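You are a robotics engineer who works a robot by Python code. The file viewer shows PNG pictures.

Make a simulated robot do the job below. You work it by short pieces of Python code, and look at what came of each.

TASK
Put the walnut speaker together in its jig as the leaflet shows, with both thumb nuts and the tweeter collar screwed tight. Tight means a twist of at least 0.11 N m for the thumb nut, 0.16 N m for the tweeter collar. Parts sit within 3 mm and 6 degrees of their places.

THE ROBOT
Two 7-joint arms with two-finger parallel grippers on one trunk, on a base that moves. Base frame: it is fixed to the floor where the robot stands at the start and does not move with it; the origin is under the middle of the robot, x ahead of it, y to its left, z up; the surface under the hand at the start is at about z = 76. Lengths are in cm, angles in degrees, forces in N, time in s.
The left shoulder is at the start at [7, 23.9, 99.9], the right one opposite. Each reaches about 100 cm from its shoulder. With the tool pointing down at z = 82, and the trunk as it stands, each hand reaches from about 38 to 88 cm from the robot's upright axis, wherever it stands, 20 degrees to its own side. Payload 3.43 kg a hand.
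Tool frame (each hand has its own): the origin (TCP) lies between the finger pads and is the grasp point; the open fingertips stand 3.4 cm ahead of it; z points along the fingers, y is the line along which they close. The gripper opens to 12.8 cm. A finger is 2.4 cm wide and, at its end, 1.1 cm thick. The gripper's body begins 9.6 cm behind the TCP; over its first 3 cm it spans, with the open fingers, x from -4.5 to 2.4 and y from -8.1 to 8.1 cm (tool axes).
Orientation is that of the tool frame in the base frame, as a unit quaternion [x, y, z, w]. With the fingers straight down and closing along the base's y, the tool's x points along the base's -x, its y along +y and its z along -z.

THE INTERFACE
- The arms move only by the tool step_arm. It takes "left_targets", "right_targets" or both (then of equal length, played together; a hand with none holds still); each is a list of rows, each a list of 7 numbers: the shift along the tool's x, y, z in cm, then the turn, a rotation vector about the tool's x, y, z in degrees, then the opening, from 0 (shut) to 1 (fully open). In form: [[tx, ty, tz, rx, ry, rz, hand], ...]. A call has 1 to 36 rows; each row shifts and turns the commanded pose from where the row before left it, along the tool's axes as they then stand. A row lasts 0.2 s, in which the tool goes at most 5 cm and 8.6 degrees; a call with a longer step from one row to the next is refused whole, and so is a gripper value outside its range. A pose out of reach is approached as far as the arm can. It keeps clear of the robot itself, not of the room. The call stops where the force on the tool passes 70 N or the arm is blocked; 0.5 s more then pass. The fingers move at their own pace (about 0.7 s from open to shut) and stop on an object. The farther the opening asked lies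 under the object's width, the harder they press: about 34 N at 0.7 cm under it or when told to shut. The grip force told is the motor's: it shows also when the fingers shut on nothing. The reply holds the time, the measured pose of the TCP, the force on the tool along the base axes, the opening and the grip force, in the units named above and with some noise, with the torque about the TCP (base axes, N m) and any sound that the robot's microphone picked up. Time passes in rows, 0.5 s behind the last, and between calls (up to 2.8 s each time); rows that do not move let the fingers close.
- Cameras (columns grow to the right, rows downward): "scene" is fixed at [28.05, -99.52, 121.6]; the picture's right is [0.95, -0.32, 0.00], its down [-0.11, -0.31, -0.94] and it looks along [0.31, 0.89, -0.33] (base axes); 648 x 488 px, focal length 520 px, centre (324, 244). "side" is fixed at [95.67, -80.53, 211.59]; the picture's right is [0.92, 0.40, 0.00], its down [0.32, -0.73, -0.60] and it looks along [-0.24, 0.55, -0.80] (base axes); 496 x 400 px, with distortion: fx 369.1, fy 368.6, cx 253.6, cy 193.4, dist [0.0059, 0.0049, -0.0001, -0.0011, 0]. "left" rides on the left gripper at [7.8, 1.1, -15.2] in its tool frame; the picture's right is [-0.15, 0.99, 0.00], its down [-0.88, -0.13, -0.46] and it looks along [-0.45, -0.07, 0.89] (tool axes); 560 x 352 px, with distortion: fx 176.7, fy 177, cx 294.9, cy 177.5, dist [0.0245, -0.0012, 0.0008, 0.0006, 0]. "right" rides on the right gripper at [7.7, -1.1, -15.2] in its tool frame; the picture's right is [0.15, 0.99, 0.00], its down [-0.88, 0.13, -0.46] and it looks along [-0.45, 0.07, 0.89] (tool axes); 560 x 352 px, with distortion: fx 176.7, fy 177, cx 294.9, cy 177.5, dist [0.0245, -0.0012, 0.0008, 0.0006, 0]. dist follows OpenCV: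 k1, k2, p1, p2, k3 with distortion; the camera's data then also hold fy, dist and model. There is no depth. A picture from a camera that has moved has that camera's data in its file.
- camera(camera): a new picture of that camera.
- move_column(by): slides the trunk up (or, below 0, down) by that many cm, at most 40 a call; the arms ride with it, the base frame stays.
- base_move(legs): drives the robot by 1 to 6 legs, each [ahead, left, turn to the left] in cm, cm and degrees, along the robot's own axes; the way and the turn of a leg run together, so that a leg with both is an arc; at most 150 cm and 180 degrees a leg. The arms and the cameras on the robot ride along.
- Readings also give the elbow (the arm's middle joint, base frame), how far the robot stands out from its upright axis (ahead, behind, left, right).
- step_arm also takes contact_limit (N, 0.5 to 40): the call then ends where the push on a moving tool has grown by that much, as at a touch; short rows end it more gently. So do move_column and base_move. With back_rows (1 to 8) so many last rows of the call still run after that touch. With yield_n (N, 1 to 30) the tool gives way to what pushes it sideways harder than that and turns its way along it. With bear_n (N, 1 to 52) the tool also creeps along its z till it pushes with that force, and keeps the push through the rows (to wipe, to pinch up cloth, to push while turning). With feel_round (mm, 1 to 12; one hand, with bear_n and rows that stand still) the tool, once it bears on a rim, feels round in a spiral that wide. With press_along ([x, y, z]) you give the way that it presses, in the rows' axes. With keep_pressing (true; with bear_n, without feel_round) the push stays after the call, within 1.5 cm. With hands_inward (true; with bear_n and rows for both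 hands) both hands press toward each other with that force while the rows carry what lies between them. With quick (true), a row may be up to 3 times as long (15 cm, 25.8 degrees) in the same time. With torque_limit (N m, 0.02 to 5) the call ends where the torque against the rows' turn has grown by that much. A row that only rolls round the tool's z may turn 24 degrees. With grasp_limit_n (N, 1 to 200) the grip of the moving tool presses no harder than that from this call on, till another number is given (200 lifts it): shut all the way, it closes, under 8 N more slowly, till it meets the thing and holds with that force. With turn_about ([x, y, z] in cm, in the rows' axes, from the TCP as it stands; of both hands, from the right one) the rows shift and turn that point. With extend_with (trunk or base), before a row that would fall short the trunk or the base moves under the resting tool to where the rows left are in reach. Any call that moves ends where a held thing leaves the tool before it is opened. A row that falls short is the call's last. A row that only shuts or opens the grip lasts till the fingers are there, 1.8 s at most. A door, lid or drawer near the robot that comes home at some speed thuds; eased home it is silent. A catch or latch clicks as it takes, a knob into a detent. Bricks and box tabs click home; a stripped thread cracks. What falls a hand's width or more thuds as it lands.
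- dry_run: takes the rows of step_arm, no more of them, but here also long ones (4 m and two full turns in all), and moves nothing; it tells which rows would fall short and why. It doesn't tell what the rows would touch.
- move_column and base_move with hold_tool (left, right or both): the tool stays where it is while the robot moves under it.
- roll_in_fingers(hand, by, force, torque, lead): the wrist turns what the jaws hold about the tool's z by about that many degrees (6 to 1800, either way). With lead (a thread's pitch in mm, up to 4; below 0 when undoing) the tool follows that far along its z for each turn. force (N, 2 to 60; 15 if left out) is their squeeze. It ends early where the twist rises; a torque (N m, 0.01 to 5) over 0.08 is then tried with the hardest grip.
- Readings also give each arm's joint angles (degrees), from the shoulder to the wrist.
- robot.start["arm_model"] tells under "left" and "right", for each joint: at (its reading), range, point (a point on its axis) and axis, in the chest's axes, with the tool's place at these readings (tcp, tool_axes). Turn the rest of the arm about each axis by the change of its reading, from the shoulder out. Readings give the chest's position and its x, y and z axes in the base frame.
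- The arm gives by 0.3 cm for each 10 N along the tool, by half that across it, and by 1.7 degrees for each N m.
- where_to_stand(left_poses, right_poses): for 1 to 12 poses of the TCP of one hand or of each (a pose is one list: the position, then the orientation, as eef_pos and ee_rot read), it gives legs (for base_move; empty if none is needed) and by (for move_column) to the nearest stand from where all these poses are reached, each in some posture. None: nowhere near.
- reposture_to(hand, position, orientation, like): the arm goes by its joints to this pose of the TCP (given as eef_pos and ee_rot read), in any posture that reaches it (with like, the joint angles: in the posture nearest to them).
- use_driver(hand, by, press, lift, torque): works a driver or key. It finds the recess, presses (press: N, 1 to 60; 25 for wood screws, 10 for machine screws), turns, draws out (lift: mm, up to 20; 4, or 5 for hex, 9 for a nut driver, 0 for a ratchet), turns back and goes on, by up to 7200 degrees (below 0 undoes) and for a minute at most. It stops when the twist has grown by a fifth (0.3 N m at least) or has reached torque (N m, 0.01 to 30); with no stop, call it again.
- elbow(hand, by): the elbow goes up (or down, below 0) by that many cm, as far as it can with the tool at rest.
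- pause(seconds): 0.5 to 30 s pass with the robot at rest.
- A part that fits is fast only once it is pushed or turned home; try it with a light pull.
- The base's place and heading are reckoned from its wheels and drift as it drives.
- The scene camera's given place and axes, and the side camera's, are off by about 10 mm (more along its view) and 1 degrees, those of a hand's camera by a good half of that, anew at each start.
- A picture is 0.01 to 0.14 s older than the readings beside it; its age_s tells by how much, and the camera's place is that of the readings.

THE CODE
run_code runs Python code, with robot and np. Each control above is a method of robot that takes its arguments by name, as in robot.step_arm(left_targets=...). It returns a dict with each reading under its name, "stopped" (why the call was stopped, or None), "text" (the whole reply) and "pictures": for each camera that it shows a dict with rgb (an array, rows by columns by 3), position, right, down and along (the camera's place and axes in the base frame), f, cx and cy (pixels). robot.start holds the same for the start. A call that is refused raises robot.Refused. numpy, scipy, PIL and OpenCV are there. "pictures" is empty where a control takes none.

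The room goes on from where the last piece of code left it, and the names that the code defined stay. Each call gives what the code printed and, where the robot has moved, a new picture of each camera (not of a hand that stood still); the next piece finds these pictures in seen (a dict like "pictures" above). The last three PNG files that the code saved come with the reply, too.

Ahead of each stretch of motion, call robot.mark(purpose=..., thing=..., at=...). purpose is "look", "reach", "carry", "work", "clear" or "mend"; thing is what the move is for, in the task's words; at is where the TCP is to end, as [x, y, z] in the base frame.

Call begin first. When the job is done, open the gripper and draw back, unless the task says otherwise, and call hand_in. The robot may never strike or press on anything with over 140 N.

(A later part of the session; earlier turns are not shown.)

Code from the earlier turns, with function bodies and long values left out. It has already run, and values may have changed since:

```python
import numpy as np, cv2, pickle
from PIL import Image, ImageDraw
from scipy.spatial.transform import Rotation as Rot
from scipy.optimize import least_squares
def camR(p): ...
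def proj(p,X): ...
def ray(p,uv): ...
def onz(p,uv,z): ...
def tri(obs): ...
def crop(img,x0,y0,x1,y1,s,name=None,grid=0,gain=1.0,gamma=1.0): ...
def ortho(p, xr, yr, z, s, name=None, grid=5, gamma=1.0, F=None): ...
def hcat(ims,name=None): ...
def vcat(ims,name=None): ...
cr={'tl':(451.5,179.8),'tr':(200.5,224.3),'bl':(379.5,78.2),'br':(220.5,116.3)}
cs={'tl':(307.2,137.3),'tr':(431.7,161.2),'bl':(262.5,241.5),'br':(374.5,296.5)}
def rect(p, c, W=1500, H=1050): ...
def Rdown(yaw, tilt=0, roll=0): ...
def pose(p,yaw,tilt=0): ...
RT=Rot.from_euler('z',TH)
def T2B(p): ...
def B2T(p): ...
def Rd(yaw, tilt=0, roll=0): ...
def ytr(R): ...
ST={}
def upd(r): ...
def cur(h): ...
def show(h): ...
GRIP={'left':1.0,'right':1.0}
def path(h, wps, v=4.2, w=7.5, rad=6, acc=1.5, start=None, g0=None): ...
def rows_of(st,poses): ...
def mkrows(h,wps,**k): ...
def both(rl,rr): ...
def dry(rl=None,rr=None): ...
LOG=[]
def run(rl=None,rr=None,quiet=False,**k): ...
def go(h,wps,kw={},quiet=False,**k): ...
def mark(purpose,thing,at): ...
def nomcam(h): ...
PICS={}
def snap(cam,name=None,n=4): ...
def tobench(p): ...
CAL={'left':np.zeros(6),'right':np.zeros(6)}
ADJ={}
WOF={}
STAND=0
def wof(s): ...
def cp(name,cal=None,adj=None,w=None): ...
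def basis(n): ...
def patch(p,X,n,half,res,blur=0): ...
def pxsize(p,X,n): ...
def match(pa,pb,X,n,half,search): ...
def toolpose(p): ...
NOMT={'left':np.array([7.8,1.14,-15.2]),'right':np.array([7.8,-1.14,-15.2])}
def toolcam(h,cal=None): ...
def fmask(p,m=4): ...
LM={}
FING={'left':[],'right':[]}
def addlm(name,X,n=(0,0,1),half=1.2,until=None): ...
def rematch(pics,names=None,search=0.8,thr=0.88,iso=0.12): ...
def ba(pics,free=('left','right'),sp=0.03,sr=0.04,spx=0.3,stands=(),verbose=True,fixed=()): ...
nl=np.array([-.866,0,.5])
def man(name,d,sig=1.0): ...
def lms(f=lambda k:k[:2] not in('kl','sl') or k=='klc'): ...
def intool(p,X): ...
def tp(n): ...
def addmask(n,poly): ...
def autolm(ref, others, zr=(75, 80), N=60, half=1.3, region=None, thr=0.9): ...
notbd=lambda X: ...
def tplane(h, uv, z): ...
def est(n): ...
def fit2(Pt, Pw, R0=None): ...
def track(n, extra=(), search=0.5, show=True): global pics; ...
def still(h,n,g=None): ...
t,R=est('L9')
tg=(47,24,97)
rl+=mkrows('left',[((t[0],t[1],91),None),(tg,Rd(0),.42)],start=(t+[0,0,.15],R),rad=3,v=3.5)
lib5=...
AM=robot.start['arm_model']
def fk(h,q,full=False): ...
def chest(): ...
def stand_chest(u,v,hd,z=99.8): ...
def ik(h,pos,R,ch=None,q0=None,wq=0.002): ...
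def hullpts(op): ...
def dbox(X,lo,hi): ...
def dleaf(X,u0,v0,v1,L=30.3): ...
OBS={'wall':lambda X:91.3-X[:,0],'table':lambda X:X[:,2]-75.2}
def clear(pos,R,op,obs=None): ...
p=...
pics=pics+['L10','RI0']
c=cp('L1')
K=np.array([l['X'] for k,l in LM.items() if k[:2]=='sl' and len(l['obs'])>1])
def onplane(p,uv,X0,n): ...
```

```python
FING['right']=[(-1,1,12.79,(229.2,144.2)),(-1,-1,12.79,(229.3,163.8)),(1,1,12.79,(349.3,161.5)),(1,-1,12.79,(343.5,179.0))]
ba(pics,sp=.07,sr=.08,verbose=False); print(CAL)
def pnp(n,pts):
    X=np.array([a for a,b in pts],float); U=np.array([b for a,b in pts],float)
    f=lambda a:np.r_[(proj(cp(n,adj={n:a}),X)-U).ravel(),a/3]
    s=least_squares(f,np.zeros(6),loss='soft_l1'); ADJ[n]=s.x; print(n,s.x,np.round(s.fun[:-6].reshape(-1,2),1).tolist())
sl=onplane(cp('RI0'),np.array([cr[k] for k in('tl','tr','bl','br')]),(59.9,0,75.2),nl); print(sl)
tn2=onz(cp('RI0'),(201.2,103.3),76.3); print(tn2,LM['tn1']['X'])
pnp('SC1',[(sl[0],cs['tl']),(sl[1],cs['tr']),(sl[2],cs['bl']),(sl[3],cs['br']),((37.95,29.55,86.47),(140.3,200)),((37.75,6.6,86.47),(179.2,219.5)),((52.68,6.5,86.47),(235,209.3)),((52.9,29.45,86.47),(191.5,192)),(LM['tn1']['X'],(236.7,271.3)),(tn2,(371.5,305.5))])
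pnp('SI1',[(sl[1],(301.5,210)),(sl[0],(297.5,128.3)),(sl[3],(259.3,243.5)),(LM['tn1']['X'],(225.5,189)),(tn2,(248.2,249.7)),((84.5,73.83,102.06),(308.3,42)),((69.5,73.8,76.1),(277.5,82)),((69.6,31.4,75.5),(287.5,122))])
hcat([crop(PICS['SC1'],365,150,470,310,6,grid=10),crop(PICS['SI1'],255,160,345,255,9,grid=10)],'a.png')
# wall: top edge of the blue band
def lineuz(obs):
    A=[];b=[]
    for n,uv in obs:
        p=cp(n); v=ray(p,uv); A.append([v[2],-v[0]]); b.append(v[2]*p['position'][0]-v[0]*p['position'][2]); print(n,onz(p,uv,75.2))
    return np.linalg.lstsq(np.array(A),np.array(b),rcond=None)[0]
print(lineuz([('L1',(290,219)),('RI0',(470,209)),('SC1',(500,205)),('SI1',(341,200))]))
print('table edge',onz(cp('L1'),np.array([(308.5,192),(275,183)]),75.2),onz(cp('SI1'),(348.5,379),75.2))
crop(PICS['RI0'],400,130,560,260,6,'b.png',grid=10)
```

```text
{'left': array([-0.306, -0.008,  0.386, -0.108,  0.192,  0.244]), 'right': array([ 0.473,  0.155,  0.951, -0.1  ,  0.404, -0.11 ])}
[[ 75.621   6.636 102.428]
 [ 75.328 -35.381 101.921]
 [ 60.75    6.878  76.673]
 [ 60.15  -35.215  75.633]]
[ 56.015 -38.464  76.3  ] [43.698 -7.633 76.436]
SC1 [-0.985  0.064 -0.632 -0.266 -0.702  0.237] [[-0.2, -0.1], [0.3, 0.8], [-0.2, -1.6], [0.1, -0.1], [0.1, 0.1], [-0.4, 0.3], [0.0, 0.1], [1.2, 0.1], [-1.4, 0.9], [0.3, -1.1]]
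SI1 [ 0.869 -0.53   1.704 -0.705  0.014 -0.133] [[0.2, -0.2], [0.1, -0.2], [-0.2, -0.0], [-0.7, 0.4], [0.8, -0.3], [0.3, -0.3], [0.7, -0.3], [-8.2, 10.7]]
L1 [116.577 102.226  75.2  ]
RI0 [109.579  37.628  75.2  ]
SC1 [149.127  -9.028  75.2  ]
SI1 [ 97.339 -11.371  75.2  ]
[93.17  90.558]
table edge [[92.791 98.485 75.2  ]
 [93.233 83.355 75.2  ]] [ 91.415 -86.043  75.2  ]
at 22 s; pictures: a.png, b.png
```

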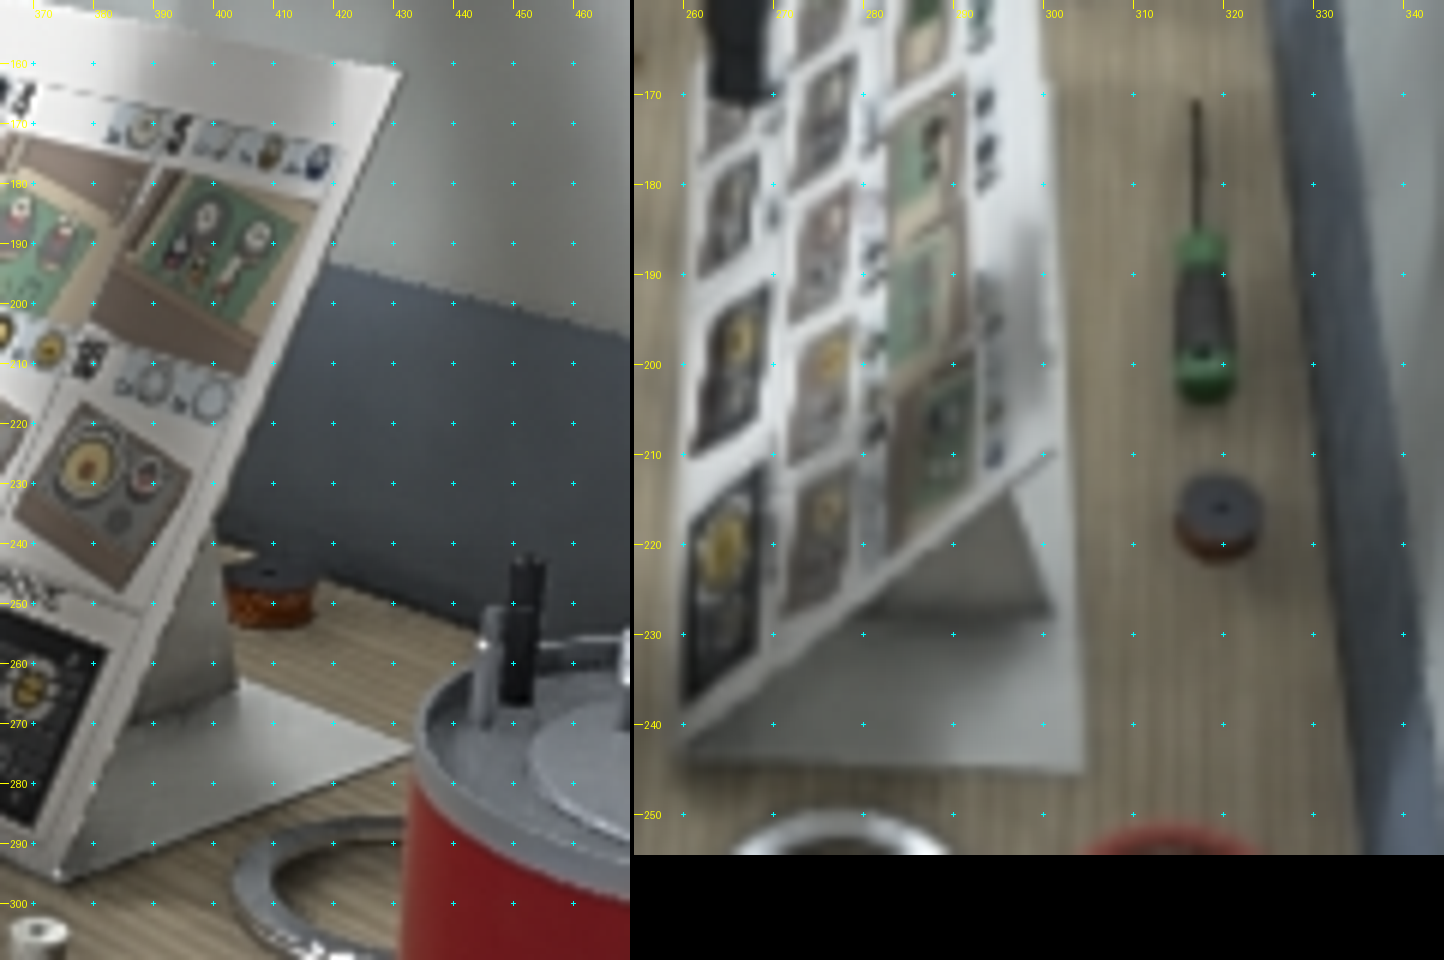

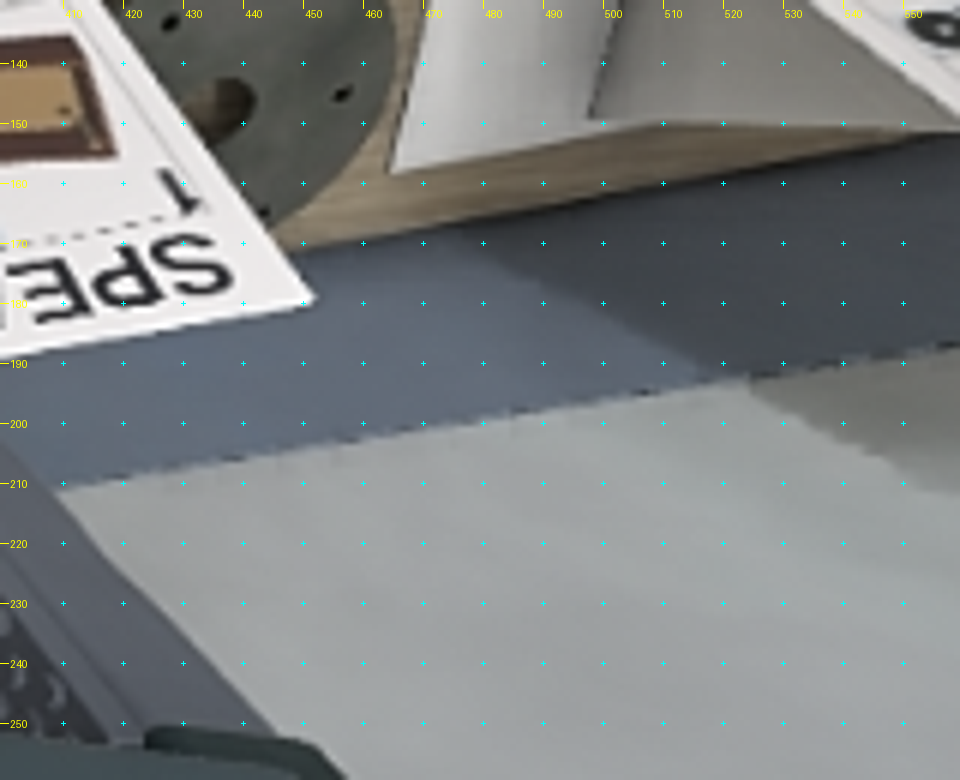

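```python
pnp('SI1',[(sl[1],(301.5,210)),(sl[0],(297.5,128.3)),(sl[3],(259.3,243.5)),(LM['tn1']['X'],(225.5,189)),(tn2,(248.2,249.7)),((84.5,73.83,102.06),(308.3,42)),((69.5,73.8,76.1),(277.5,82))])
print('wall',lineuz([('L1',(290,219)),('RI0',(470,200.2)),('SC1',(460,204)),('SI1',(338,200))]))
print('edge',onz(cp('RI0'),(470,167.8),75.2),onz(cp('SI1'),np.array([(329.3,200),(335,250)]),75.2))
print('coilA',tri([(cp('SC1'),(409.2,245)),(cp('SI1'),(319.6,216))]))
print('coilA dia',onz(cp('SI1'),np.array([(314.7,216),(324.4,216)]),77.2), onz(cp('SC1'),(409.5,254.3),75.2))
print('strut foot',tri([(cp('SC1'),(404.5,264.3)),(cp('SI1'),(301.2,227.8))]))
print('base corner',tri([(cp('SC1'),(435,274.3)),(cp('SI1'),(304.6,245.4))]))
def onv(p,uv,v):
    d=ray(p,uv); return p['position']+d*((v-p['position'][1])/d[...,1])[...,None]
print('strut top',onv(cp('SC1'),(400.2,238),-27),onv(cp('SI1'),(296.3,214),-27))
print('driver end',onz(cp('SI1'),(318,203.5),76.7))
```

```text
SI1 [ 0.346 -0.638  1.578 -0.634 -0.194 -0.21 ] [[0.2, -0.1], [-0.0, -0.1], [-0.4, 0.1], [-0.9, 0.4], [0.6, -0.2], [0.0, 0.0], [0.3, -0.1]]
L1 [116.577 102.226  75.2  ]
RI0 [105.588  36.891  75.2  ]
SC1 [139.104   0.436  75.2  ]
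SI1 [ 96.105 -11.302  75.2  ]
wall [92.318 89.595]
edge [92.535 34.435 75.2  ] [[ 92.104 -11.415  75.2  ]
 [ 92.017 -37.138  75.2  ]]
coilA (array([ 86.46 , -21.745,  77.468]), [array([0.2, 0.1]), array([-0.1, -0.1])])
coilA dia [[ 84.387 -21.702  77.2  ]
 [ 88.648 -21.583  77.2  ]] [ 86.123 -22.254  75.2  ]
strut foot (array([ 78.364, -27.228,  75.922]), [array([-0.3, -0.2]), array([0.1, 0.2])])
base corner (array([ 79.349, -35.648,  75.767]), [array([-0.1, -0. ]), array([0., 0.])])
strut top [ 76.586 -27.     82.81 ] [ 75.203 -27.     86.455]
driver end [ 86.457 -14.59   76.7  ]
at 22 s; pictures: none, as the robot has not moved
```

```python
def overlay(n,h,box,s,pose=None,boxes=None):
    p=cp(n) if isinstance(n,str) else n; im=crop(p,*box,s,gamma=.75); d=ImageDraw.Draw(im); t,R=pose or cur(h)
    for (x,y,z),col in boxes:
        Cn=np.array([[a,b,c] for a in x for b in y for c in z]); U=(proj(p,t+R.apply(Cn))-box[:2]+.5)*s
        for i in range(8):
            for j in(1,2,4):
                if not i&j: d.line([tuple(U[i]),tuple(U[i|j])],fill=col)
    return im
BX=[(((-4.5,2.4),(-8.1,8.1),(-15,-9.6)),(255,0,0)),(((6,11),(-3,3),(-19.5,-13.5)),(0,255,0)),(((-4.2,4.2),(-4.2,4.2),(-28,-15)),(255,255,0))]
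for c,n in(('scene','SC2'),('side','SI2')): snap(c,n,6); ADJ[n]=ADJ[n[:2]+'1']
pl=(PICS['L1']['tcp'],PICS['L1']['Rq'])
hcat([overlay('SC2','right',(290,0,380,135),7,boxes=BX),overlay('SC1','left',(80,5,175,120),8,pose=pl,boxes=BX)],'a.png')
hcat([overlay('SI2','right',(245,75,305,175),9,boxes=BX),overlay('SI2','left',(205,55,265,125),11,boxes=BX),overlay('SI1','left',(215,0,280,55),8,pose=pl,boxes=BX)],'b.png')
```

```text
at 22 s; pictures: a.png, b.png
```

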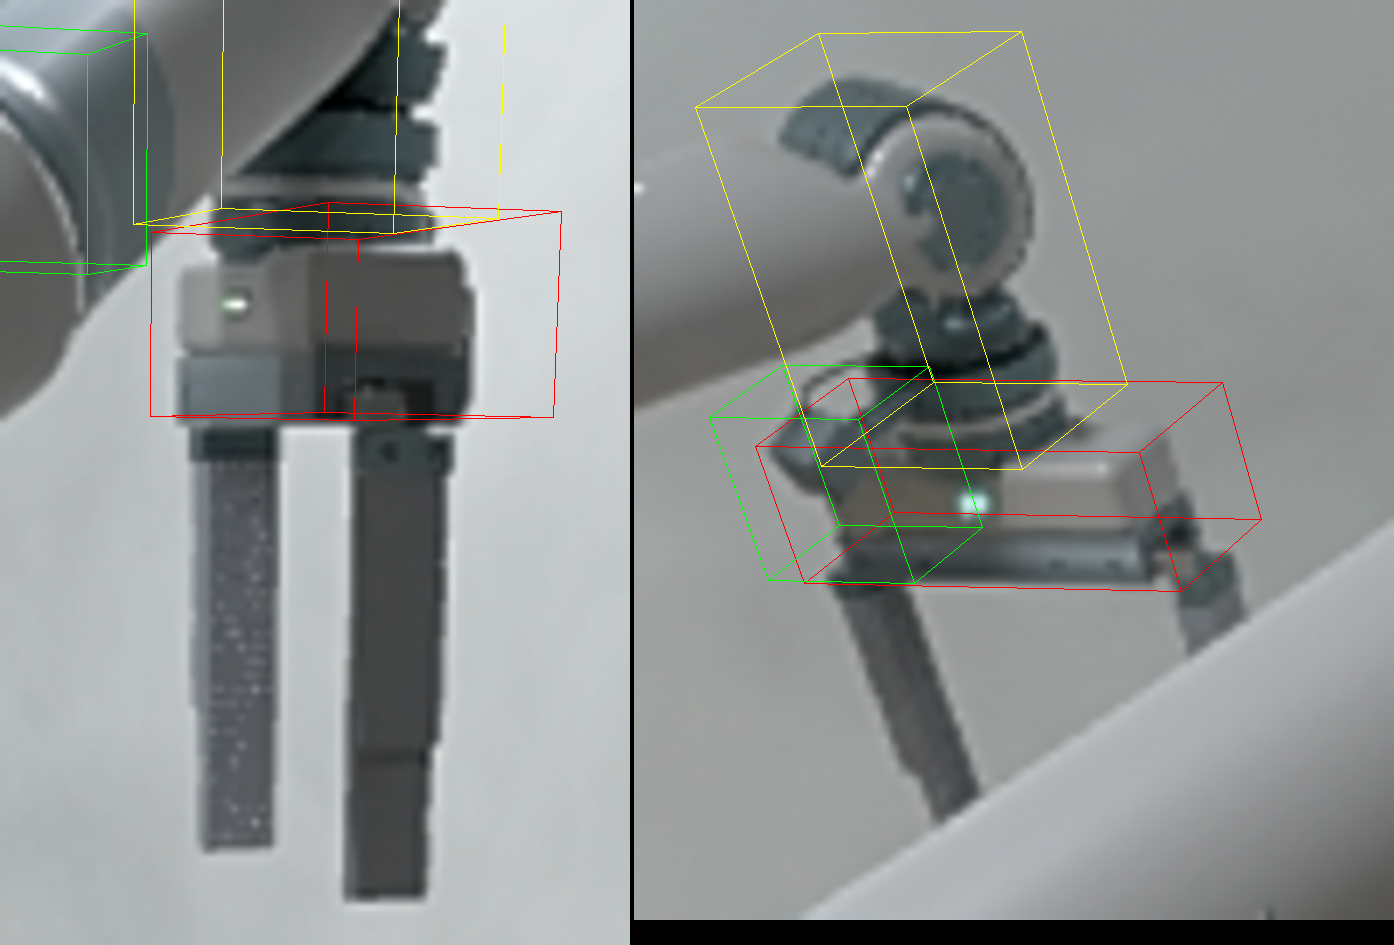

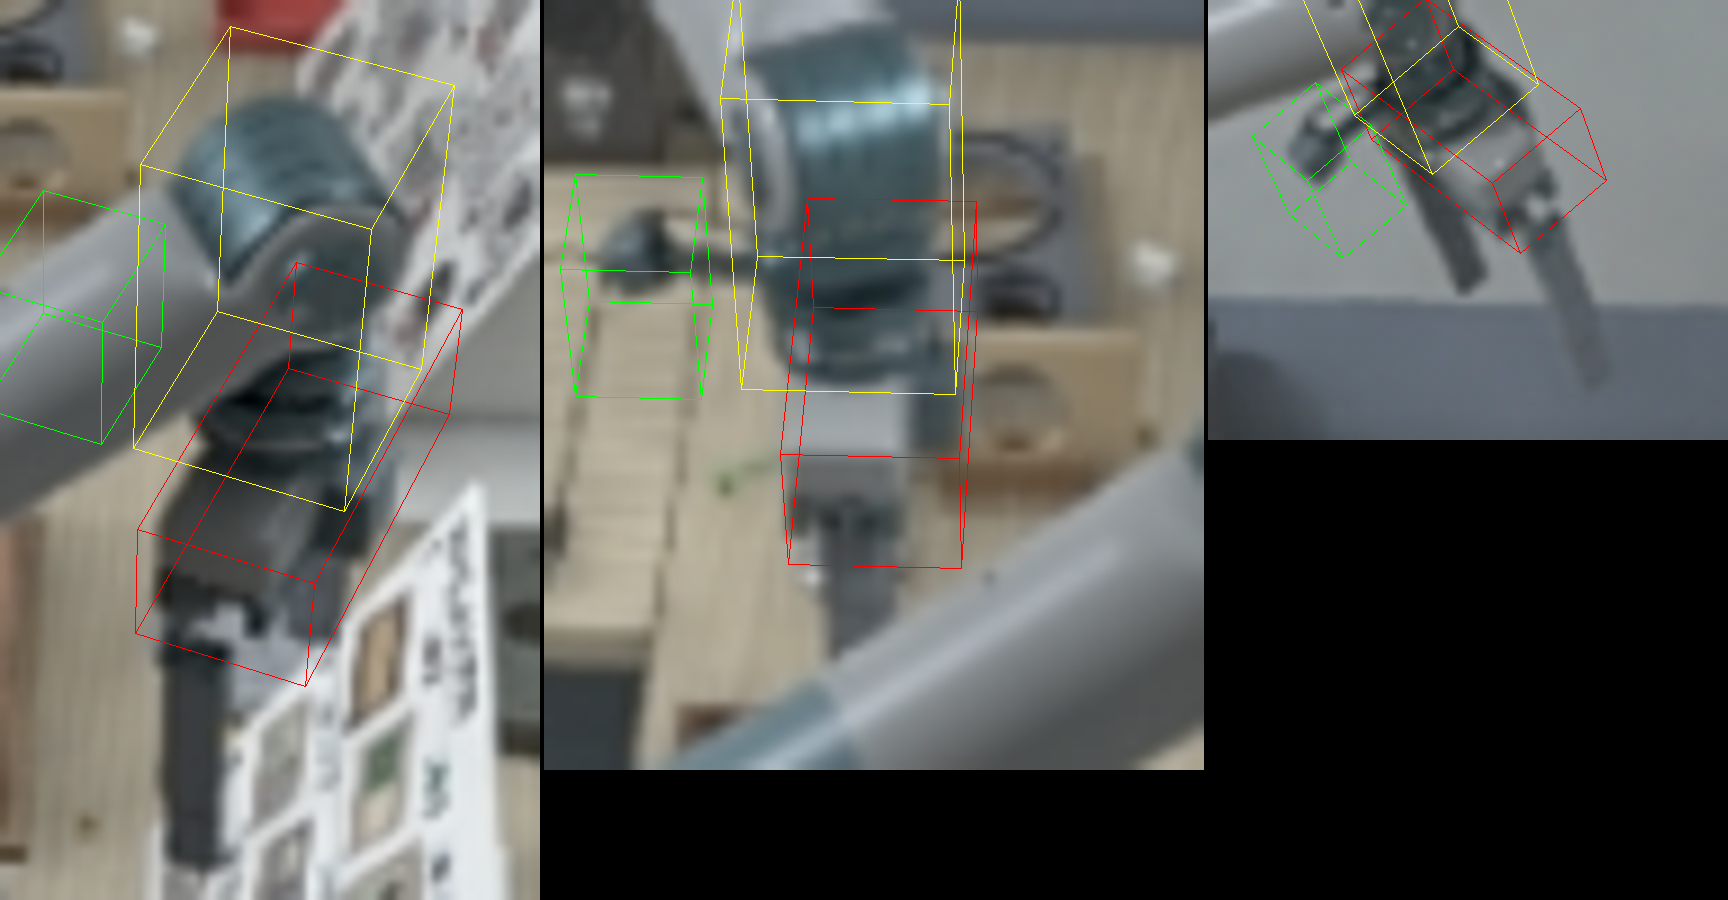

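```python
lib6 = r'''
from functools import lru_cache
@lru_cache(200)
def hullpts(op,h='right'):
    def box(x,y,z,d=.5):
        g=[np.linspace(a,b,max(2,int((b-a)/d)+1)) for a,b in(x,y,z)]
        G=np.stack(np.meshgrid(*g,indexing='ij'),-1); m=np.zeros(G.shape[:3],bool); m[[0,-1]]=1; m[:,[0,-1]]=1; m[:,:,[0,-1]]=1
        return G[m]
    o=op/2; D={}
    D['finger']=np.vstack([box((-1.2,1.2),sorted((s*o,s*(o+1.1))),(.3,3.4),.3) for s in(1,-1)]+[box((-1.3,1.3),sorted((s*o,s*(o+1.7))),(-9.6,.3)) for s in(1,-1)])
    D['body']=box((-2.3,2.4),(-7.3,7.3),(-14.2,-9.6)); D['bump']=box((-4.5,-2),(-4,4),(-14.2,-9.6))
    a=np.linspace(0,2*np.pi,24,endpoint=False)
    D['wrist']=np.vstack([np.c_[3.4*np.cos(a),3.4*np.sin(a),0*a+z] for z in np.arange(-21,-14,1.)]+[np.c_[4.6*np.cos(b)*np.cos(a),4.6*np.cos(b)*np.sin(a),0*a-23.6+4.6*np.sin(b)] for b in np.linspace(-1.4,1.4,9)])
    D['cam']=box((-1.5,1.5),(-1.5,1.5),(-3,0))@nomcam(h)+NOMT[h]
    return D
def dprism(X,u0,v0,v1):
    # strut behind a leaflet
    a=np.array([u0+18.5,75.9]); d=np.array([-.3,.954]); n=np.array([.954,.3]); Y=X[:,[0,2]]-a
    back=-(X[:,0]-u0)*.866+(X[:,2]-75.2)*.5
    return np.maximum(np.maximum(Y@n,back),np.maximum(v0-X[:,1],X[:,1]-v1))
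def dcyl(X,c,r,z1):
    a=np.hypot(X[:,0]-c[0],X[:,1]-c[1])-r; b=X[:,2]-z1
    return np.hypot(np.maximum(a,0),np.maximum(b,0))+np.minimum(np.maximum(a,b),0)
def dcab(X):
    return np.minimum.reduce([dbox(X,(37.8,6.5,75),(38.9,29.6,86.5)),dbox(X,(51.7,6.5,75),(52.9,29.6,86.5)),dbox(X,(37.8,6.5,75),(52.9,7.5,86.5)),dbox(X,(37.8,28.5,75),(52.9,29.6,86.5))])
OBS={'wall':lambda X:92.2-X[:,0],'wallL':lambda X:98.5-X[:,1],'table':lambda X:X[:,2]-75.2,
 'leafS':lambda X:dleaf(X,59.9,-35.6,6.9,31),'strutS':lambda X:dprism(X,59.9,-27.3,-1.3),
 'leafK':lambda X:dleaf(X,68.9,31.3,73.9,31),'strutK':lambda X:dprism(X,68.9,39.5,65.6),
 'cab':dcab,'tray':lambda X:dbox(X,(63.5,75.5,75),(75.5,89,78.3)),'kettle':lambda X:dcyl(X,(47,-70),8.7,101),
 'brace':lambda X:dbox(X,(45.5,58.2,75),(59,59.4,85.8))}
def clear(pos,R,op,h='right',obs=None,lim=5):
    out={}
    for k,P in hullpts(round(op,1),h).items():
        X=np.array(pos)+R.apply(P)
        for o,f in OBS.items():
            if obs and o not in obs: continue
            d=f(X).min()
            if d<out.get(o,(99,))[0]: out[o]=(round(float(d),1),k)
    return {k:v for k,v in out.items() if v[0]<lim}
def pathclear(h,wps,lim=4,**k):
    st,ps=path(h,wps,**k); out={}; prev=(st[0],st[1])
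    for q,Q,g in ps:
        for pp in((prev[0]+q)/2,q):
            for o,v in clear(pp,Q,g*12.8,h,lim=lim).items():
                if v[0]<out.get(o,(99,))[0]: out[o]=v+(np.round(pp).tolist(),)
        prev=(q,Q)
    return out
def armclear(h,elbow=None,pose=None):
    t,R=pose or cur(h); w=t+R.apply([0,0,-23.6]); e=B2T(ST[h+'_elbow']) if elbow is None else elbow
    s=np.linspace(0,1,30)[:,None]; X=w+(e-w)*s; rad=3.9+1.3*s[:,0]
    return {o:round(float((f(X)-rad).min()),1) for o,f in OBS.items() if (f(X)-rad).min()<8}
def at(P,R,z=2.4): # TCP so that the point z ahead of it lies at P
    return np.array(P,float)-R.apply([0,0,z])
'''
open('lib6.py','w').write(lib6); exec(lib6)
ch=stand_chest(15,13,2,114.8)
for yaw,tilt in[(-90,10),(-70,15),(-60,15),(-50,20),(-45,20),(-35,25),(-30,25),(-20,25)]:
    R=Rd(yaw,tilt); t=at((80.8,79.1,76.5),R,2.6); q,e,el=ik('left',t,R,ch)
    print(yaw,tilt,clear(t,R,5,'left'),q.round(),round(e,2),el.round())
R=Rd(0); t=(86.5,-21.8,79.1); q,e,el=ik('right',t,R,ch); print(clear(t,R,6.5),q.round(),e,el,armclear('right',el,(np.array(t),R)))
print(clear((86.7,-21.8,85),R,6.5))
t=cur('right'); print(ik('right',t[0],t[1],ch))
```

```text
-90 10 {'wall': (4.1, 'body'), 'table': (0.3, 'finger'), 'leafK': (2.9, 'bump'), 'tray': (1.1, 'finger')} [ -65.  136.    4.   63.  163.  -47. -119.] 6.89 [ 49.  67. 125.]
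-70 15 {'wall': (4.9, 'body'), 'wallL': (4.2, 'cam'), 'table': (0.2, 'finger'), 'leafK': (2.7, 'bump'), 'tray': (0.7, 'finger')} [  69.   44.  -44.   21.   71.  -89. -101.] 0.02 [ 51.  66. 106.]
-60 15 {'wallL': (4.9, 'cam'), 'table': (0.2, 'finger'), 'leafK': (2.2, 'bump'), 'tray': (0.7, 'finger')} [ 64.  48. -42.  32.  73. -88. -85.] 0.01 [ 48.  68. 104.]
-50 20 {'wallL': (4.9, 'cam'), 'table': (0.1, 'finger'), 'leafK': (2.6, 'bump'), 'tray': (0.8, 'finger')} [ 58.  51. -37.  39.  76. -85. -74.] 0.01 [ 45.  70. 102.]
-45 20 {'table': (0.1, 'finger'), 'leafK': (2.4, 'bump'), 'tray': (0.9, 'finger')} [ 56.  52. -36.  43.  76. -84. -67.] 0.01 [ 44.  71. 102.]
-35 25 {'table': (0.1, 'finger'), 'leafK': (2.4, 'body'), 'tray': (1.0, 'finger')} [ 48.  56. -31.  52.  79. -78. -55.] 0.0 [ 41.  72. 100.]
-30 25 {'table': (0.1, 'finger'), 'leafK': (1.8, 'body'), 'tray': (1.2, 'finger')} [ 46.  57. -30.  55.  78. -76. -48.] 0.0 [ 40.  73. 100.]
-20 25 {'table': (0.1, 'finger'), 'leafK': (0.8, 'body'), 'tray': (1.6, 'finger')} [ 43.  58. -30.  62.  75. -73. -33.] 0.0 [38. 73. 99.]
{'wall': (1.1, 'wrist'), 'table': (0.5, 'finger'), 'leafS': (2.8, 'cam'), 'strutS': (3.6, 'cam')} [  84.   42.  -99.   72.  -90.   76. -148.] 0.001339100172870448 [ 56.984 -36.27  110.635] {'wall': 1.8, 'leafS': -0.8, 'strutS': -0.3}
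{'wall': (0.9, 'wrist'), 'leafS': (0.4, 'cam')}
(array([116.913,  55.688, -90.493, 114.624, -66.557, 103.416, -94.683]), np.float64(0.0014161665310508007), array([ 47.603, -43.654, 126.92 ]))
at 22 s; pictures: none, as the robot has not moved
```

```python
def brief(r):
    upd(r); LOG.append(r['text'])
    print('>>',r['stopped'],[l for l in r['text'].split('\n') if not l.startswith(('left_','right_','clock','stands out','chest axes'))]); show('left'); show('right')
def basepose():
    x,y,h=ST['robot x, y, heading']; p=B2T([x,y,0]); return np.array([p[0],p[1],h-21.7])
def leg_to(u,v,hd):
    b=basepose(); th=hd-b[2]; d=Rot.from_euler('z',-(b[2]+th/2),degrees=True).apply([u-b[0],v-b[1],0])
    k=np.sinc(np.radians(th)/2/np.pi); return [float(d[0]/k),float(d[1]/k),float(th)]
leg=leg_to(15,13,2); print(leg)
mark('reach','coils',(49,52,97))
brief(robot.move_column(by=15,hold_tool='both'))
brief(robot.base_move(legs=[leg],hold_tool='right'))
print(basepose())
```

```text
[12.442392350455908, 15.281239398054531, 23.599999999999998]
>> None ['trunk travel left (down, up): [-62.8, 31.2]', 'robot x, y, heading: [0.17, 0.23, 0.1]', 'chest position: [0.26, 0.11, 114.59]']
left p [47.05 23.91 96.66] ytr [ 0.09 -0.29  0.29] open 5.42 gf 0.1 F [ 0.2 -0.3 -0.5] T [-0.02  0.01  0.02] q [-9.6, 114.2, 6.9, 142.3, 102.5, -69.6, 75.3] elb [ 36.  54. 132.]
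right p [ 64.48 -16.1  112.22] ytr [-21.7   -0.11  -0.11] open 12.79 gf 0.1 F [ 0.5 -0.1 -1.4] T [-0.03 -0.03 -0.03] q [109.5, -2.4, -88.8, 57.7, -73.7, 100.5, -118.1] elb [ 37. -35. 129.]
>> None ['trunk travel left (down, up): [-62.9, 31.1]', 'robot x, y, heading: [8.81, 17.38, 23.7]', 'chest position: [9.37, 17.73, 114.85]']
left p [48.37 53.71 96.83] ytr [23.69 -0.29  0.49] open 5.42 gf 0.0 F [-0.9  0.6 -0.1] T [-0.01 -0.03  0.06] q [-10.0, 114.1, 6.8, 142.2, 102.1, -69.4, 75.3] elb [ 26.  76. 132.]
right p [ 64.55 -15.75 112.19] ytr [-21.7   -0.    -0.34] open 12.79 gf 0.1 F [ 0.1 -0.6  1.1] T [-0.02  0.01  0.02] q [115.3, 56.2, -87.6, 115.9, -66.9, 104.6, -93.5] elb [ 48. -43. 126.]
[14.612 12.891  2.   ]
at 29 s; pictures: scene, left, side
```

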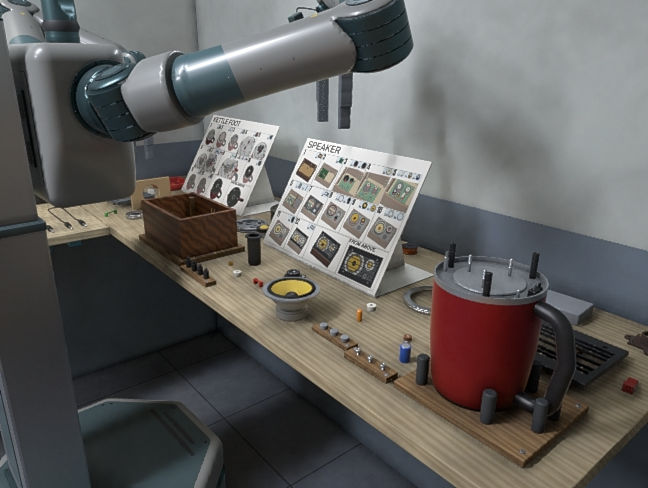

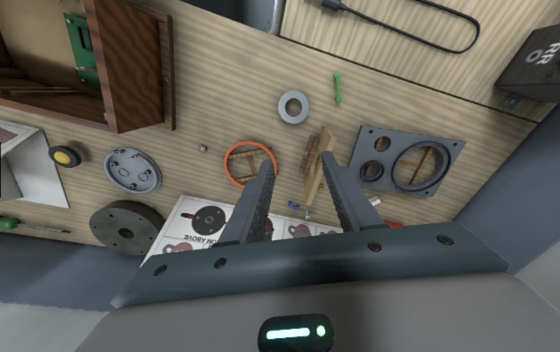

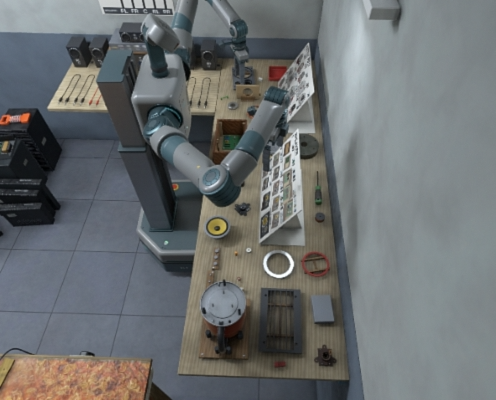

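```python
lib7 = r'''
def raw(h): return B2T(ST[h+'_eef_pos']), RT.inv()*Rot.from_quat(ST[h+'_ee_rot'])
def cur(h):
    p,R=raw(h); Rw,tw=wof(STAND); return Rw.apply(p)+tw,Rw*R
def elb(h):
    Rw,tw=wof(STAND); return Rw.apply(B2T(ST[h+'_elbow']))+tw
def chest():
    Rw,tw=wof(STAND); return Rw.apply(B2T(ST['chest position']))+tw,(Rw*RT.inv()).as_matrix()@np.array(ST['chest axes']).T
def basepose():
    x,y,h=ST['robot x, y, heading']; Rw,tw=wof(STAND); p=Rw.apply(B2T([x,y,0]))+tw; return np.array([p[0],p[1],h-21.7+WOF.get(STAND,[0,0,0])[2]])
def pic(h,name,n=6,mask=None):
    p=snap(h,name,n); p['stand']=STAND; fmask(p)
    if mask is not None: addmask(name,mask)
    return p
def locate(n,search=.6,sp=.08,sr=.09,stand=False,thr=.87,quiet=False,add=True):
    global pics
    for it,se in enumerate([search,.35] if search<1 else [search,.7,.35]):
        c=cp(n); O=[]; CC={}
        for k,l in LM.items():
            l['obs'].pop(n,None)
            if n in l['man']: O.append((l['X'],l['man'][n],l.get('sig',1))); continue
            if l['half'] is None or len(l['obs'])<2 or n in l['skip'] or (c['position']-l['X'])@l['n']<=0: continue
            uv=proj(c,l['X'])
            if not(np.isfinite(uv).all() and 3<uv[0]<557 and 3<uv[1]<349) or c['mask'][int(uv[1]),int(uv[0])]: continue
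            d0=(c['position']-l['X']); d0/=np.linalg.norm(d0); cand=[]
            for m in l['obs']:
                if m not in CC: CC[m]=cp(m)
                d=CC[m]['position']-l['X']; cand.append((-(d@d0)/np.linalg.norm(d)+.002*np.linalg.norm(d),m))
            for _,m in sorted(cand)[:2]:
                v=ray(CC[m],l['obs'][m]); Xr=CC[m]['position']+v*((l['X']-CC[m]['position'])@l['n'])/(v@l['n'])
                r=match(CC[m],c,Xr,l['n'],l['half'],se)
                if r and r['ncc']>thr and r['iso']>.1 and r['std']>4:
                    l['obs'][n]=proj(c,r['X']); O.append((l['X'],l['obs'][n],1)); break
        if len(O)<3: print(n,'few matches',len(O)); break
        X=np.array([o[0] for o in O]); U=np.array([o[1] for o in O]); sg=np.array([o[2] for o in O])[:,None]*.35
        s0=PICS[n]['stand']
        def f(x,wt):
            w=dict(WOF)
            if stand: w[s0]=x[6:]
            e=(proj(cp(n,adj={n:x[:6]},w=w),X)-U)/sg
            return e if wt is None else np.r_[(e*wt[:,None]).ravel(),x[:3]/sp,x[3:6]/sr]
        x=np.r_[ADJ.get(n,np.zeros(6)),WOF.get(s0,np.zeros(3)) if stand else []]; wt=np.ones(len(X))
        for j in range(6):
            x=least_squares(f,x,args=(wt,)).x; e=np.linalg.norm(f(x,None),axis=1); wt=1/np.sqrt(1+(e/max(1.5,np.median(e)))**2)
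        ADJ[n]=x[:6]
        if stand: WOF[s0]=x[6:]
    if add and n not in pics: pics=pics+[n]
    t,R=est(n)
    if not quiet: print(n,len(O),'pts, med px %.2f'%(np.median(e)*.35 if len(O)>2 else -1),'adj',ADJ.get(n),'tool',t,ytr(R),('stand',WOF[s0]) if stand else '')
    return t,R
def BA(free=('left','right'),verbose=False):
    ba(pics,free=free,sp=.08,sr=.09,stands=tuple(s for s in WOF if s>0),verbose=verbose); print(CAL,WOF)
def armclear(h,elbow=None,pose=None):
    t,R=pose or cur(h); w=t+R.apply([0,0,-23.6]); e=elb(h) if elbow is None else elbow
    s=np.linspace(0,1,30)[:,None]; X=w+(e-w)*s; rad=3.7+1.5*s[:,0]
    return {o:round(float((f(X)-rad).min()),1) for o,f in OBS.items() if (f(X)-rad).min()<8}
'''
open('lib7.py','w').write(lib7); exec(lib7)
STAND=1; WOF[1]=np.zeros(3)
for k,l in LM.items():
    if 35<l['X'][0]<53 and 7<l['X'][1]<47 and k[0]=='a' and l['X'][1]<28.5: l['half']=None
pic('left','L11'); pic('right','R1')
locate('L11',1.5,stand=True); locate('R1',1.2)
BA(verbose=True)
```

```text
L11 24 pts, med px 0.50 adj [-0.     0.     0.109 -0.028  0.015  0.   ] tool [48.172 53.678 96.81 ] [23.772 -0.242  0.319] ('stand', array([-0.148, -0.118,  0.048]))
R1 68 pts, med px 0.11 adj [-0.055  0.032 -0.036  0.024  0.035 -0.08 ] tool [ 64.547 -15.808 112.221] [-21.603   0.161  -0.257] 
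left cal [-0.292 -0.001  0.388 -0.086  0.153  0.231] sd [0.037 0.04  0.051 0.109 0.096 0.063] finger rms 0.24909726208921787
right cal [ 0.478  0.168  0.949 -0.062  0.395 -0.104] sd [0.055 0.067 0.062 0.191 0.135 0.096] finger rms 0.21729888420117657
stand 1 [-0.192 -0.079  0.016] [0.083 0.107 0.074]
  LE0 65 med px 0.10 [ 0.013  0.095 -0.083 -0.043 -0.035 -0.007]
  L1 29 med px 0.06 [-0.066  0.033 -0.021  0.031  0.072 -0.006]
  L2 114 med px 0.10 [ 0.046  0.058 -0.039  0.03  -0.046  0.032]
  L3 41 med px 0.16 [ 0.015  0.04   0.126  0.024 -0.023 -0.015]
  L4 18 med px 0.20 [ 0.044 -0.043  0.059 -0.081 -0.045  0.004]
  L5 96 med px 0.12 [ 0.003  0.034  0.085  0.089 -0.006 -0.023]
  L6 24 med px 0.11 [-0.038 -0.089  0.005 -0.042  0.066 -0.036]
  L7 22 med px 0.12 [ 0.145 -0.038 -0.135  0.017  0.059 -0.03 ]
  L10 98 med px 0.09 [-0.13  -0.04  -0.037 -0.031 -0.04   0.077]
  RI0 69 med px 0.05 [-0.032 -0.049 -0.032 -0.021  0.022  0.015]
  L11 24 med px 0.26 [ 0.012 -0.016  0.092 -0.03   0.006  0.037]
  R1 68 med px 0.07 [-0.012  0.016 -0.019  0.008  0.01  -0.026]
fw 1.1209689660049078
{'left': array([-0.292, -0.001,  0.388, -0.086,  0.153,  0.231]), 'right': array([ 0.478,  0.168,  0.949, -0.062,  0.395, -0.104])} {1: array([-0.192, -0.079,  0.016])}
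at 29 s; pictures: none, as the robot has not moved
```

```python
RB=Rd(-50,20); tB=at((80.8,79.1,76.7),RB,2.6)
hB=tB+np.array([-1.5,2.5,7])
wl=[((60,76,98),Rd(-10,10),.4),(hB,RB,.38)]
wr=[((85.5,-22,107),Rd(0),.52)]
print(pathclear('left',wl,rad=12),pathclear('right',wr))
rl=mkrows('left',wl,rad=12,v=3.8); rr=mkrows('right',wr,v=2.5)
dry(rl,rr)
```

```text
{'leafK': (3.1, 'finger', [74.0, 81.0, 89.0]), 'wallL': (2.4, 'cam', [79.0, 82.0, 86.0])} {'leafS': (3.6, 'finger', [79.0, -20.0, 109.0]), 'wall': (2.1, 'wrist', [86.0, -22.0, 107.0])}
14 rows: left hand would fall short: row 14 (row 14: joint 1, 5 at its end (1 is at the shoulder); short by 1.2 cm and 2.0 degrees; another posture of the arm reaches the last pose; with extend_with the robot looks for a place from which the rows are in reach)
at 29 s; pictures: scene, side
```

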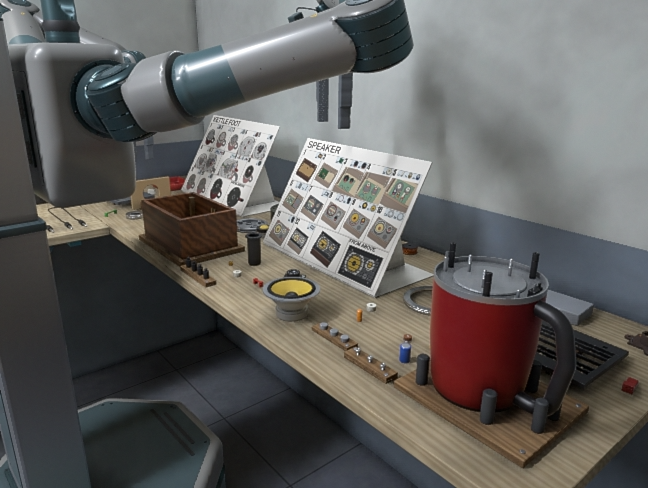

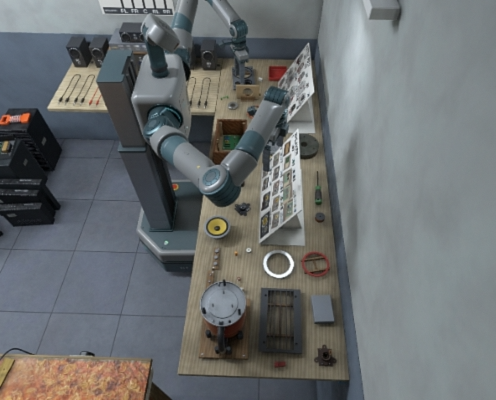

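```python
def jointsweep(h,q1,op=5,n=12):
    q0=np.array(ST[h+'_joint angles']); c,Rc=chest()
    for s in np.linspace(0,1,n):
        q=q0+(np.array(q1)-q0)*s; p,M,pts=fk(h,q,True); t=c+Rc@p; R=Rot.from_matrix(Rc@M); el=c+Rc@pts[3]
        print(round(s,2),t.round(),ytr(R).round(),el.round(),clear(t,R,op,h),armclear(h,el,(t,R)))
for q0 in([60,50,-50,60,75,-85,-60],[80,50,-75,60,90,-85,-60]):
    q,e,el=ik('left',tB,RB,q0=q0); print(q.round(),e,el.round(),armclear('left',el,(tB,RB)))
tM=np.array([66,79,97]); RM=Rd(-25,12)
q,e,el=ik('left',tM,RM,q0=[60,65,-60,70,85,-90,-30]); print(q.round(),e,el.round()); jointsweep('left',q)
```

```text
[ 60.  53. -44.  39.  82. -83. -74.] 0.0008365818743863366 [ 45.  70. 103.] {}
[ 68.  56. -69.  39. 100. -76. -74.] 0.0007245748265269261 [ 45.  71. 106.] {}
[ 66.  81. -53.  87.  90. -91. -22.] 0.0003508728705008758 [ 29.  79. 113.]
0.0 [48. 53. 97.] [24. -0.  0.] [ 26.  76. 132.] {} {}
0.09 [50. 57. 98.] [22.  3. -1.] [ 24.  77. 130.] {} {}
0.18 [52. 60. 98.] [19.  5. -2.] [ 22.  78. 128.] {} {}
0.27 [54. 63. 99.] [17.  7. -2.] [ 21.  78. 126.] {} {}
0.36 [55. 67. 99.] [13.  9. -3.] [ 20.  79. 124.] {} {}
0.45 [57. 69. 99.] [ 9. 10. -3.] [ 20.  79. 121.] {} {}
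0.55 [58. 72. 98.] [ 5. 11. -3.] [ 20.  80. 119.] {} {}
0.64 [59. 74. 98.] [ 0. 12. -3.] [ 21.  80. 117.] {} {}
0.73 [61. 76. 97.] [-5. 12. -3.] [ 23.  80. 116.] {} {}
0.82 [62. 77. 97.] [-12.  13.  -2.] [ 24.  80. 114.] {} {}
0.91 [64. 78. 97.] [-18.  12.  -1.] [ 26.  79. 113.] {} {}
1.0 [66. 79. 97.] [-25.  12.  -0.] [ 29.  79. 113.] {} {}
at 29 s; pictures: none, as the robot has not moved
```

```python
def rawpose(t,R):
    Rw,tw=wof(STAND); return [float(x) for x in T2B(Rw.inv().apply(np.array(t,float)-tw))],[float(x) for x in (RT*Rw.inv()*R).as_quat()]
P_,Q_=rawpose(tM,RM)
hB=tB+np.array([-1.2,1.2,6.5])
mark('reach','small coil',hB)
brief(robot.reposture_to(hand='left',position=P_,orientation=Q_,like=[float(x) for x in q]))
wl=[((75,81.5,91),Rd(-45,19),.38),(hB,RB,.38)]
wr=[((85.5,-22,107),Rd(0),.52)]
print(pathclear('left',wl,rad=8))
rl=mkrows('left',wl,rad=8,v=2.8); rr=mkrows('right',wr,v=3)
d,n=both(rl,rr); txt=robot.dry_run(**d)['text']; print(txt)
if 'every row' in txt:
    mark('reach','coils',hB)
    run(rl,rr)
    pic('left','L12'); pic('right','R2'); locate('L12'); locate('R2')
    print(armclear('left'),armclear('right'))
```

```text
>> None ['trunk travel left (down, up): [-62.9, 31.1]', 'robot x, y, heading: [8.8, 17.37, 23.7]', 'chest position: [9.31, 17.97, 115.49]']
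left p [65.94 78.96 97.02] ytr [-24.91  12.17  -0.  ] open 5.42 gf 0.0 F [ 0.5  1.2 -0.9] T [-0.02 -0.    0.02] q [60.2, 81.0, -47.0, 88.3, 89.6, -92.0, -21.4] elb [ 29.  79. 113.]
right p [ 64.47 -15.67 112.18] ytr [-21.68  -0.    -0.34] open 12.79 gf 0.0 F [0.3 0.8 0. ] T [-0.01  0.01  0.01] q [115.0, 56.4, -88.0, 116.3, -67.3, 104.1, -93.4] elb [ 48. -44. 127.]
{'leafK': (3.3, 'finger', [76.0, 81.0, 89.0]), 'wallL': (3.6, 'cam', [77.0, 81.0, 88.0]), 'tray': (3.8, 'finger', [79.0, 81.0, 86.0])}
every row is in reach
>> None ["left joints allow a turn about the tool's z of: [100.0, -240.0]", "right joints allow a turn about the tool's z of: [320.0, -20.0]"]
left p [78.83 81.07 85.51] ytr [-49.86  20.    -0.21] open 4.89 gf 0.2 F [-0.4  0.5  0.8] T [ 0.    0.03 -0.01] q [64.3, 58.6, -47.2, 47.6, 85.2, -88.2, -68.5] elb [ 43.  73. 106.]
right p [ 85.44 -22.05 107.13] ytr [ 0.11  0.29 -0.29] open 6.61 gf 0.0 F [-0.9 -0.5  0.3] T [0.04 0.01 0.02] q [104.9, 44.1, -90.0, 73.8, -82.9, 102.5, -147.6] elb [ 56. -37. 123.]
L12 10 pts, med px 0.53 adj [ 0.096  0.209 -0.083  0.086 -0.112  0.019] tool [78.992 81.287 85.441] [-50.008  20.138   0.028] 
R2 19 pts, med px 0.26 adj [-0.06  -0.106  0.032 -0.013  0.054  0.014] tool [ 85.599 -22.211 107.22 ] [ 0.202  0.302 -0.174] 
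{'wallL': 7.5} {'wall': 3.2}
at 37 s; pictures: scene, right, left, side
```

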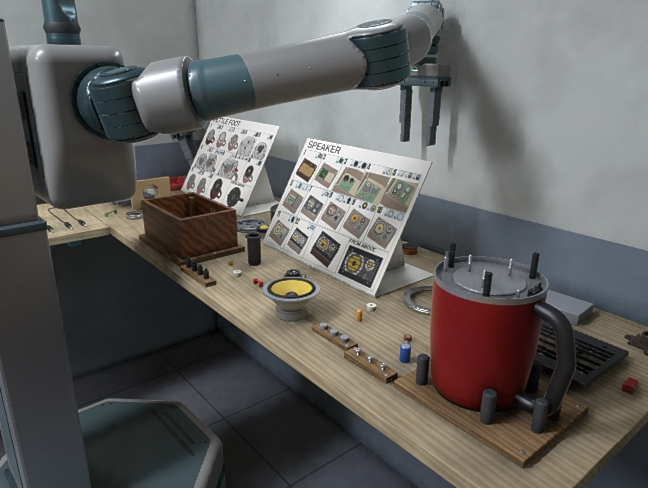

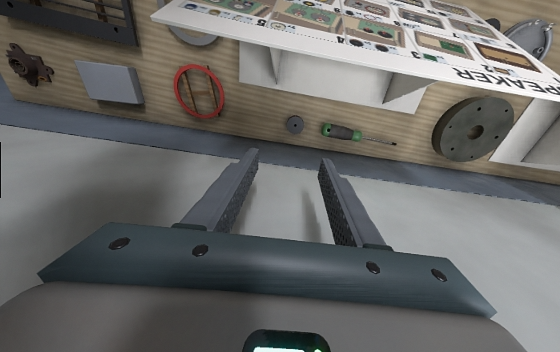

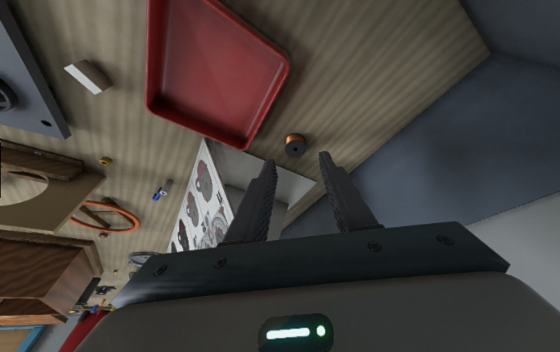

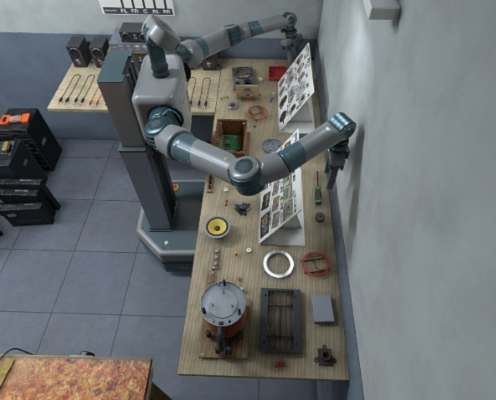

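```python
hcat([crop(PICS['L12'],225,110,345,200,8,grid=10,gamma=.6),crop(PICS['R2'],270,100,340,170,10,grid=10)],'a.png')
crop(PICS['R2'],130,0,480,200,5,'b.png',grid=20)
```

```text
at 37 s; pictures: a.png, b.png
```

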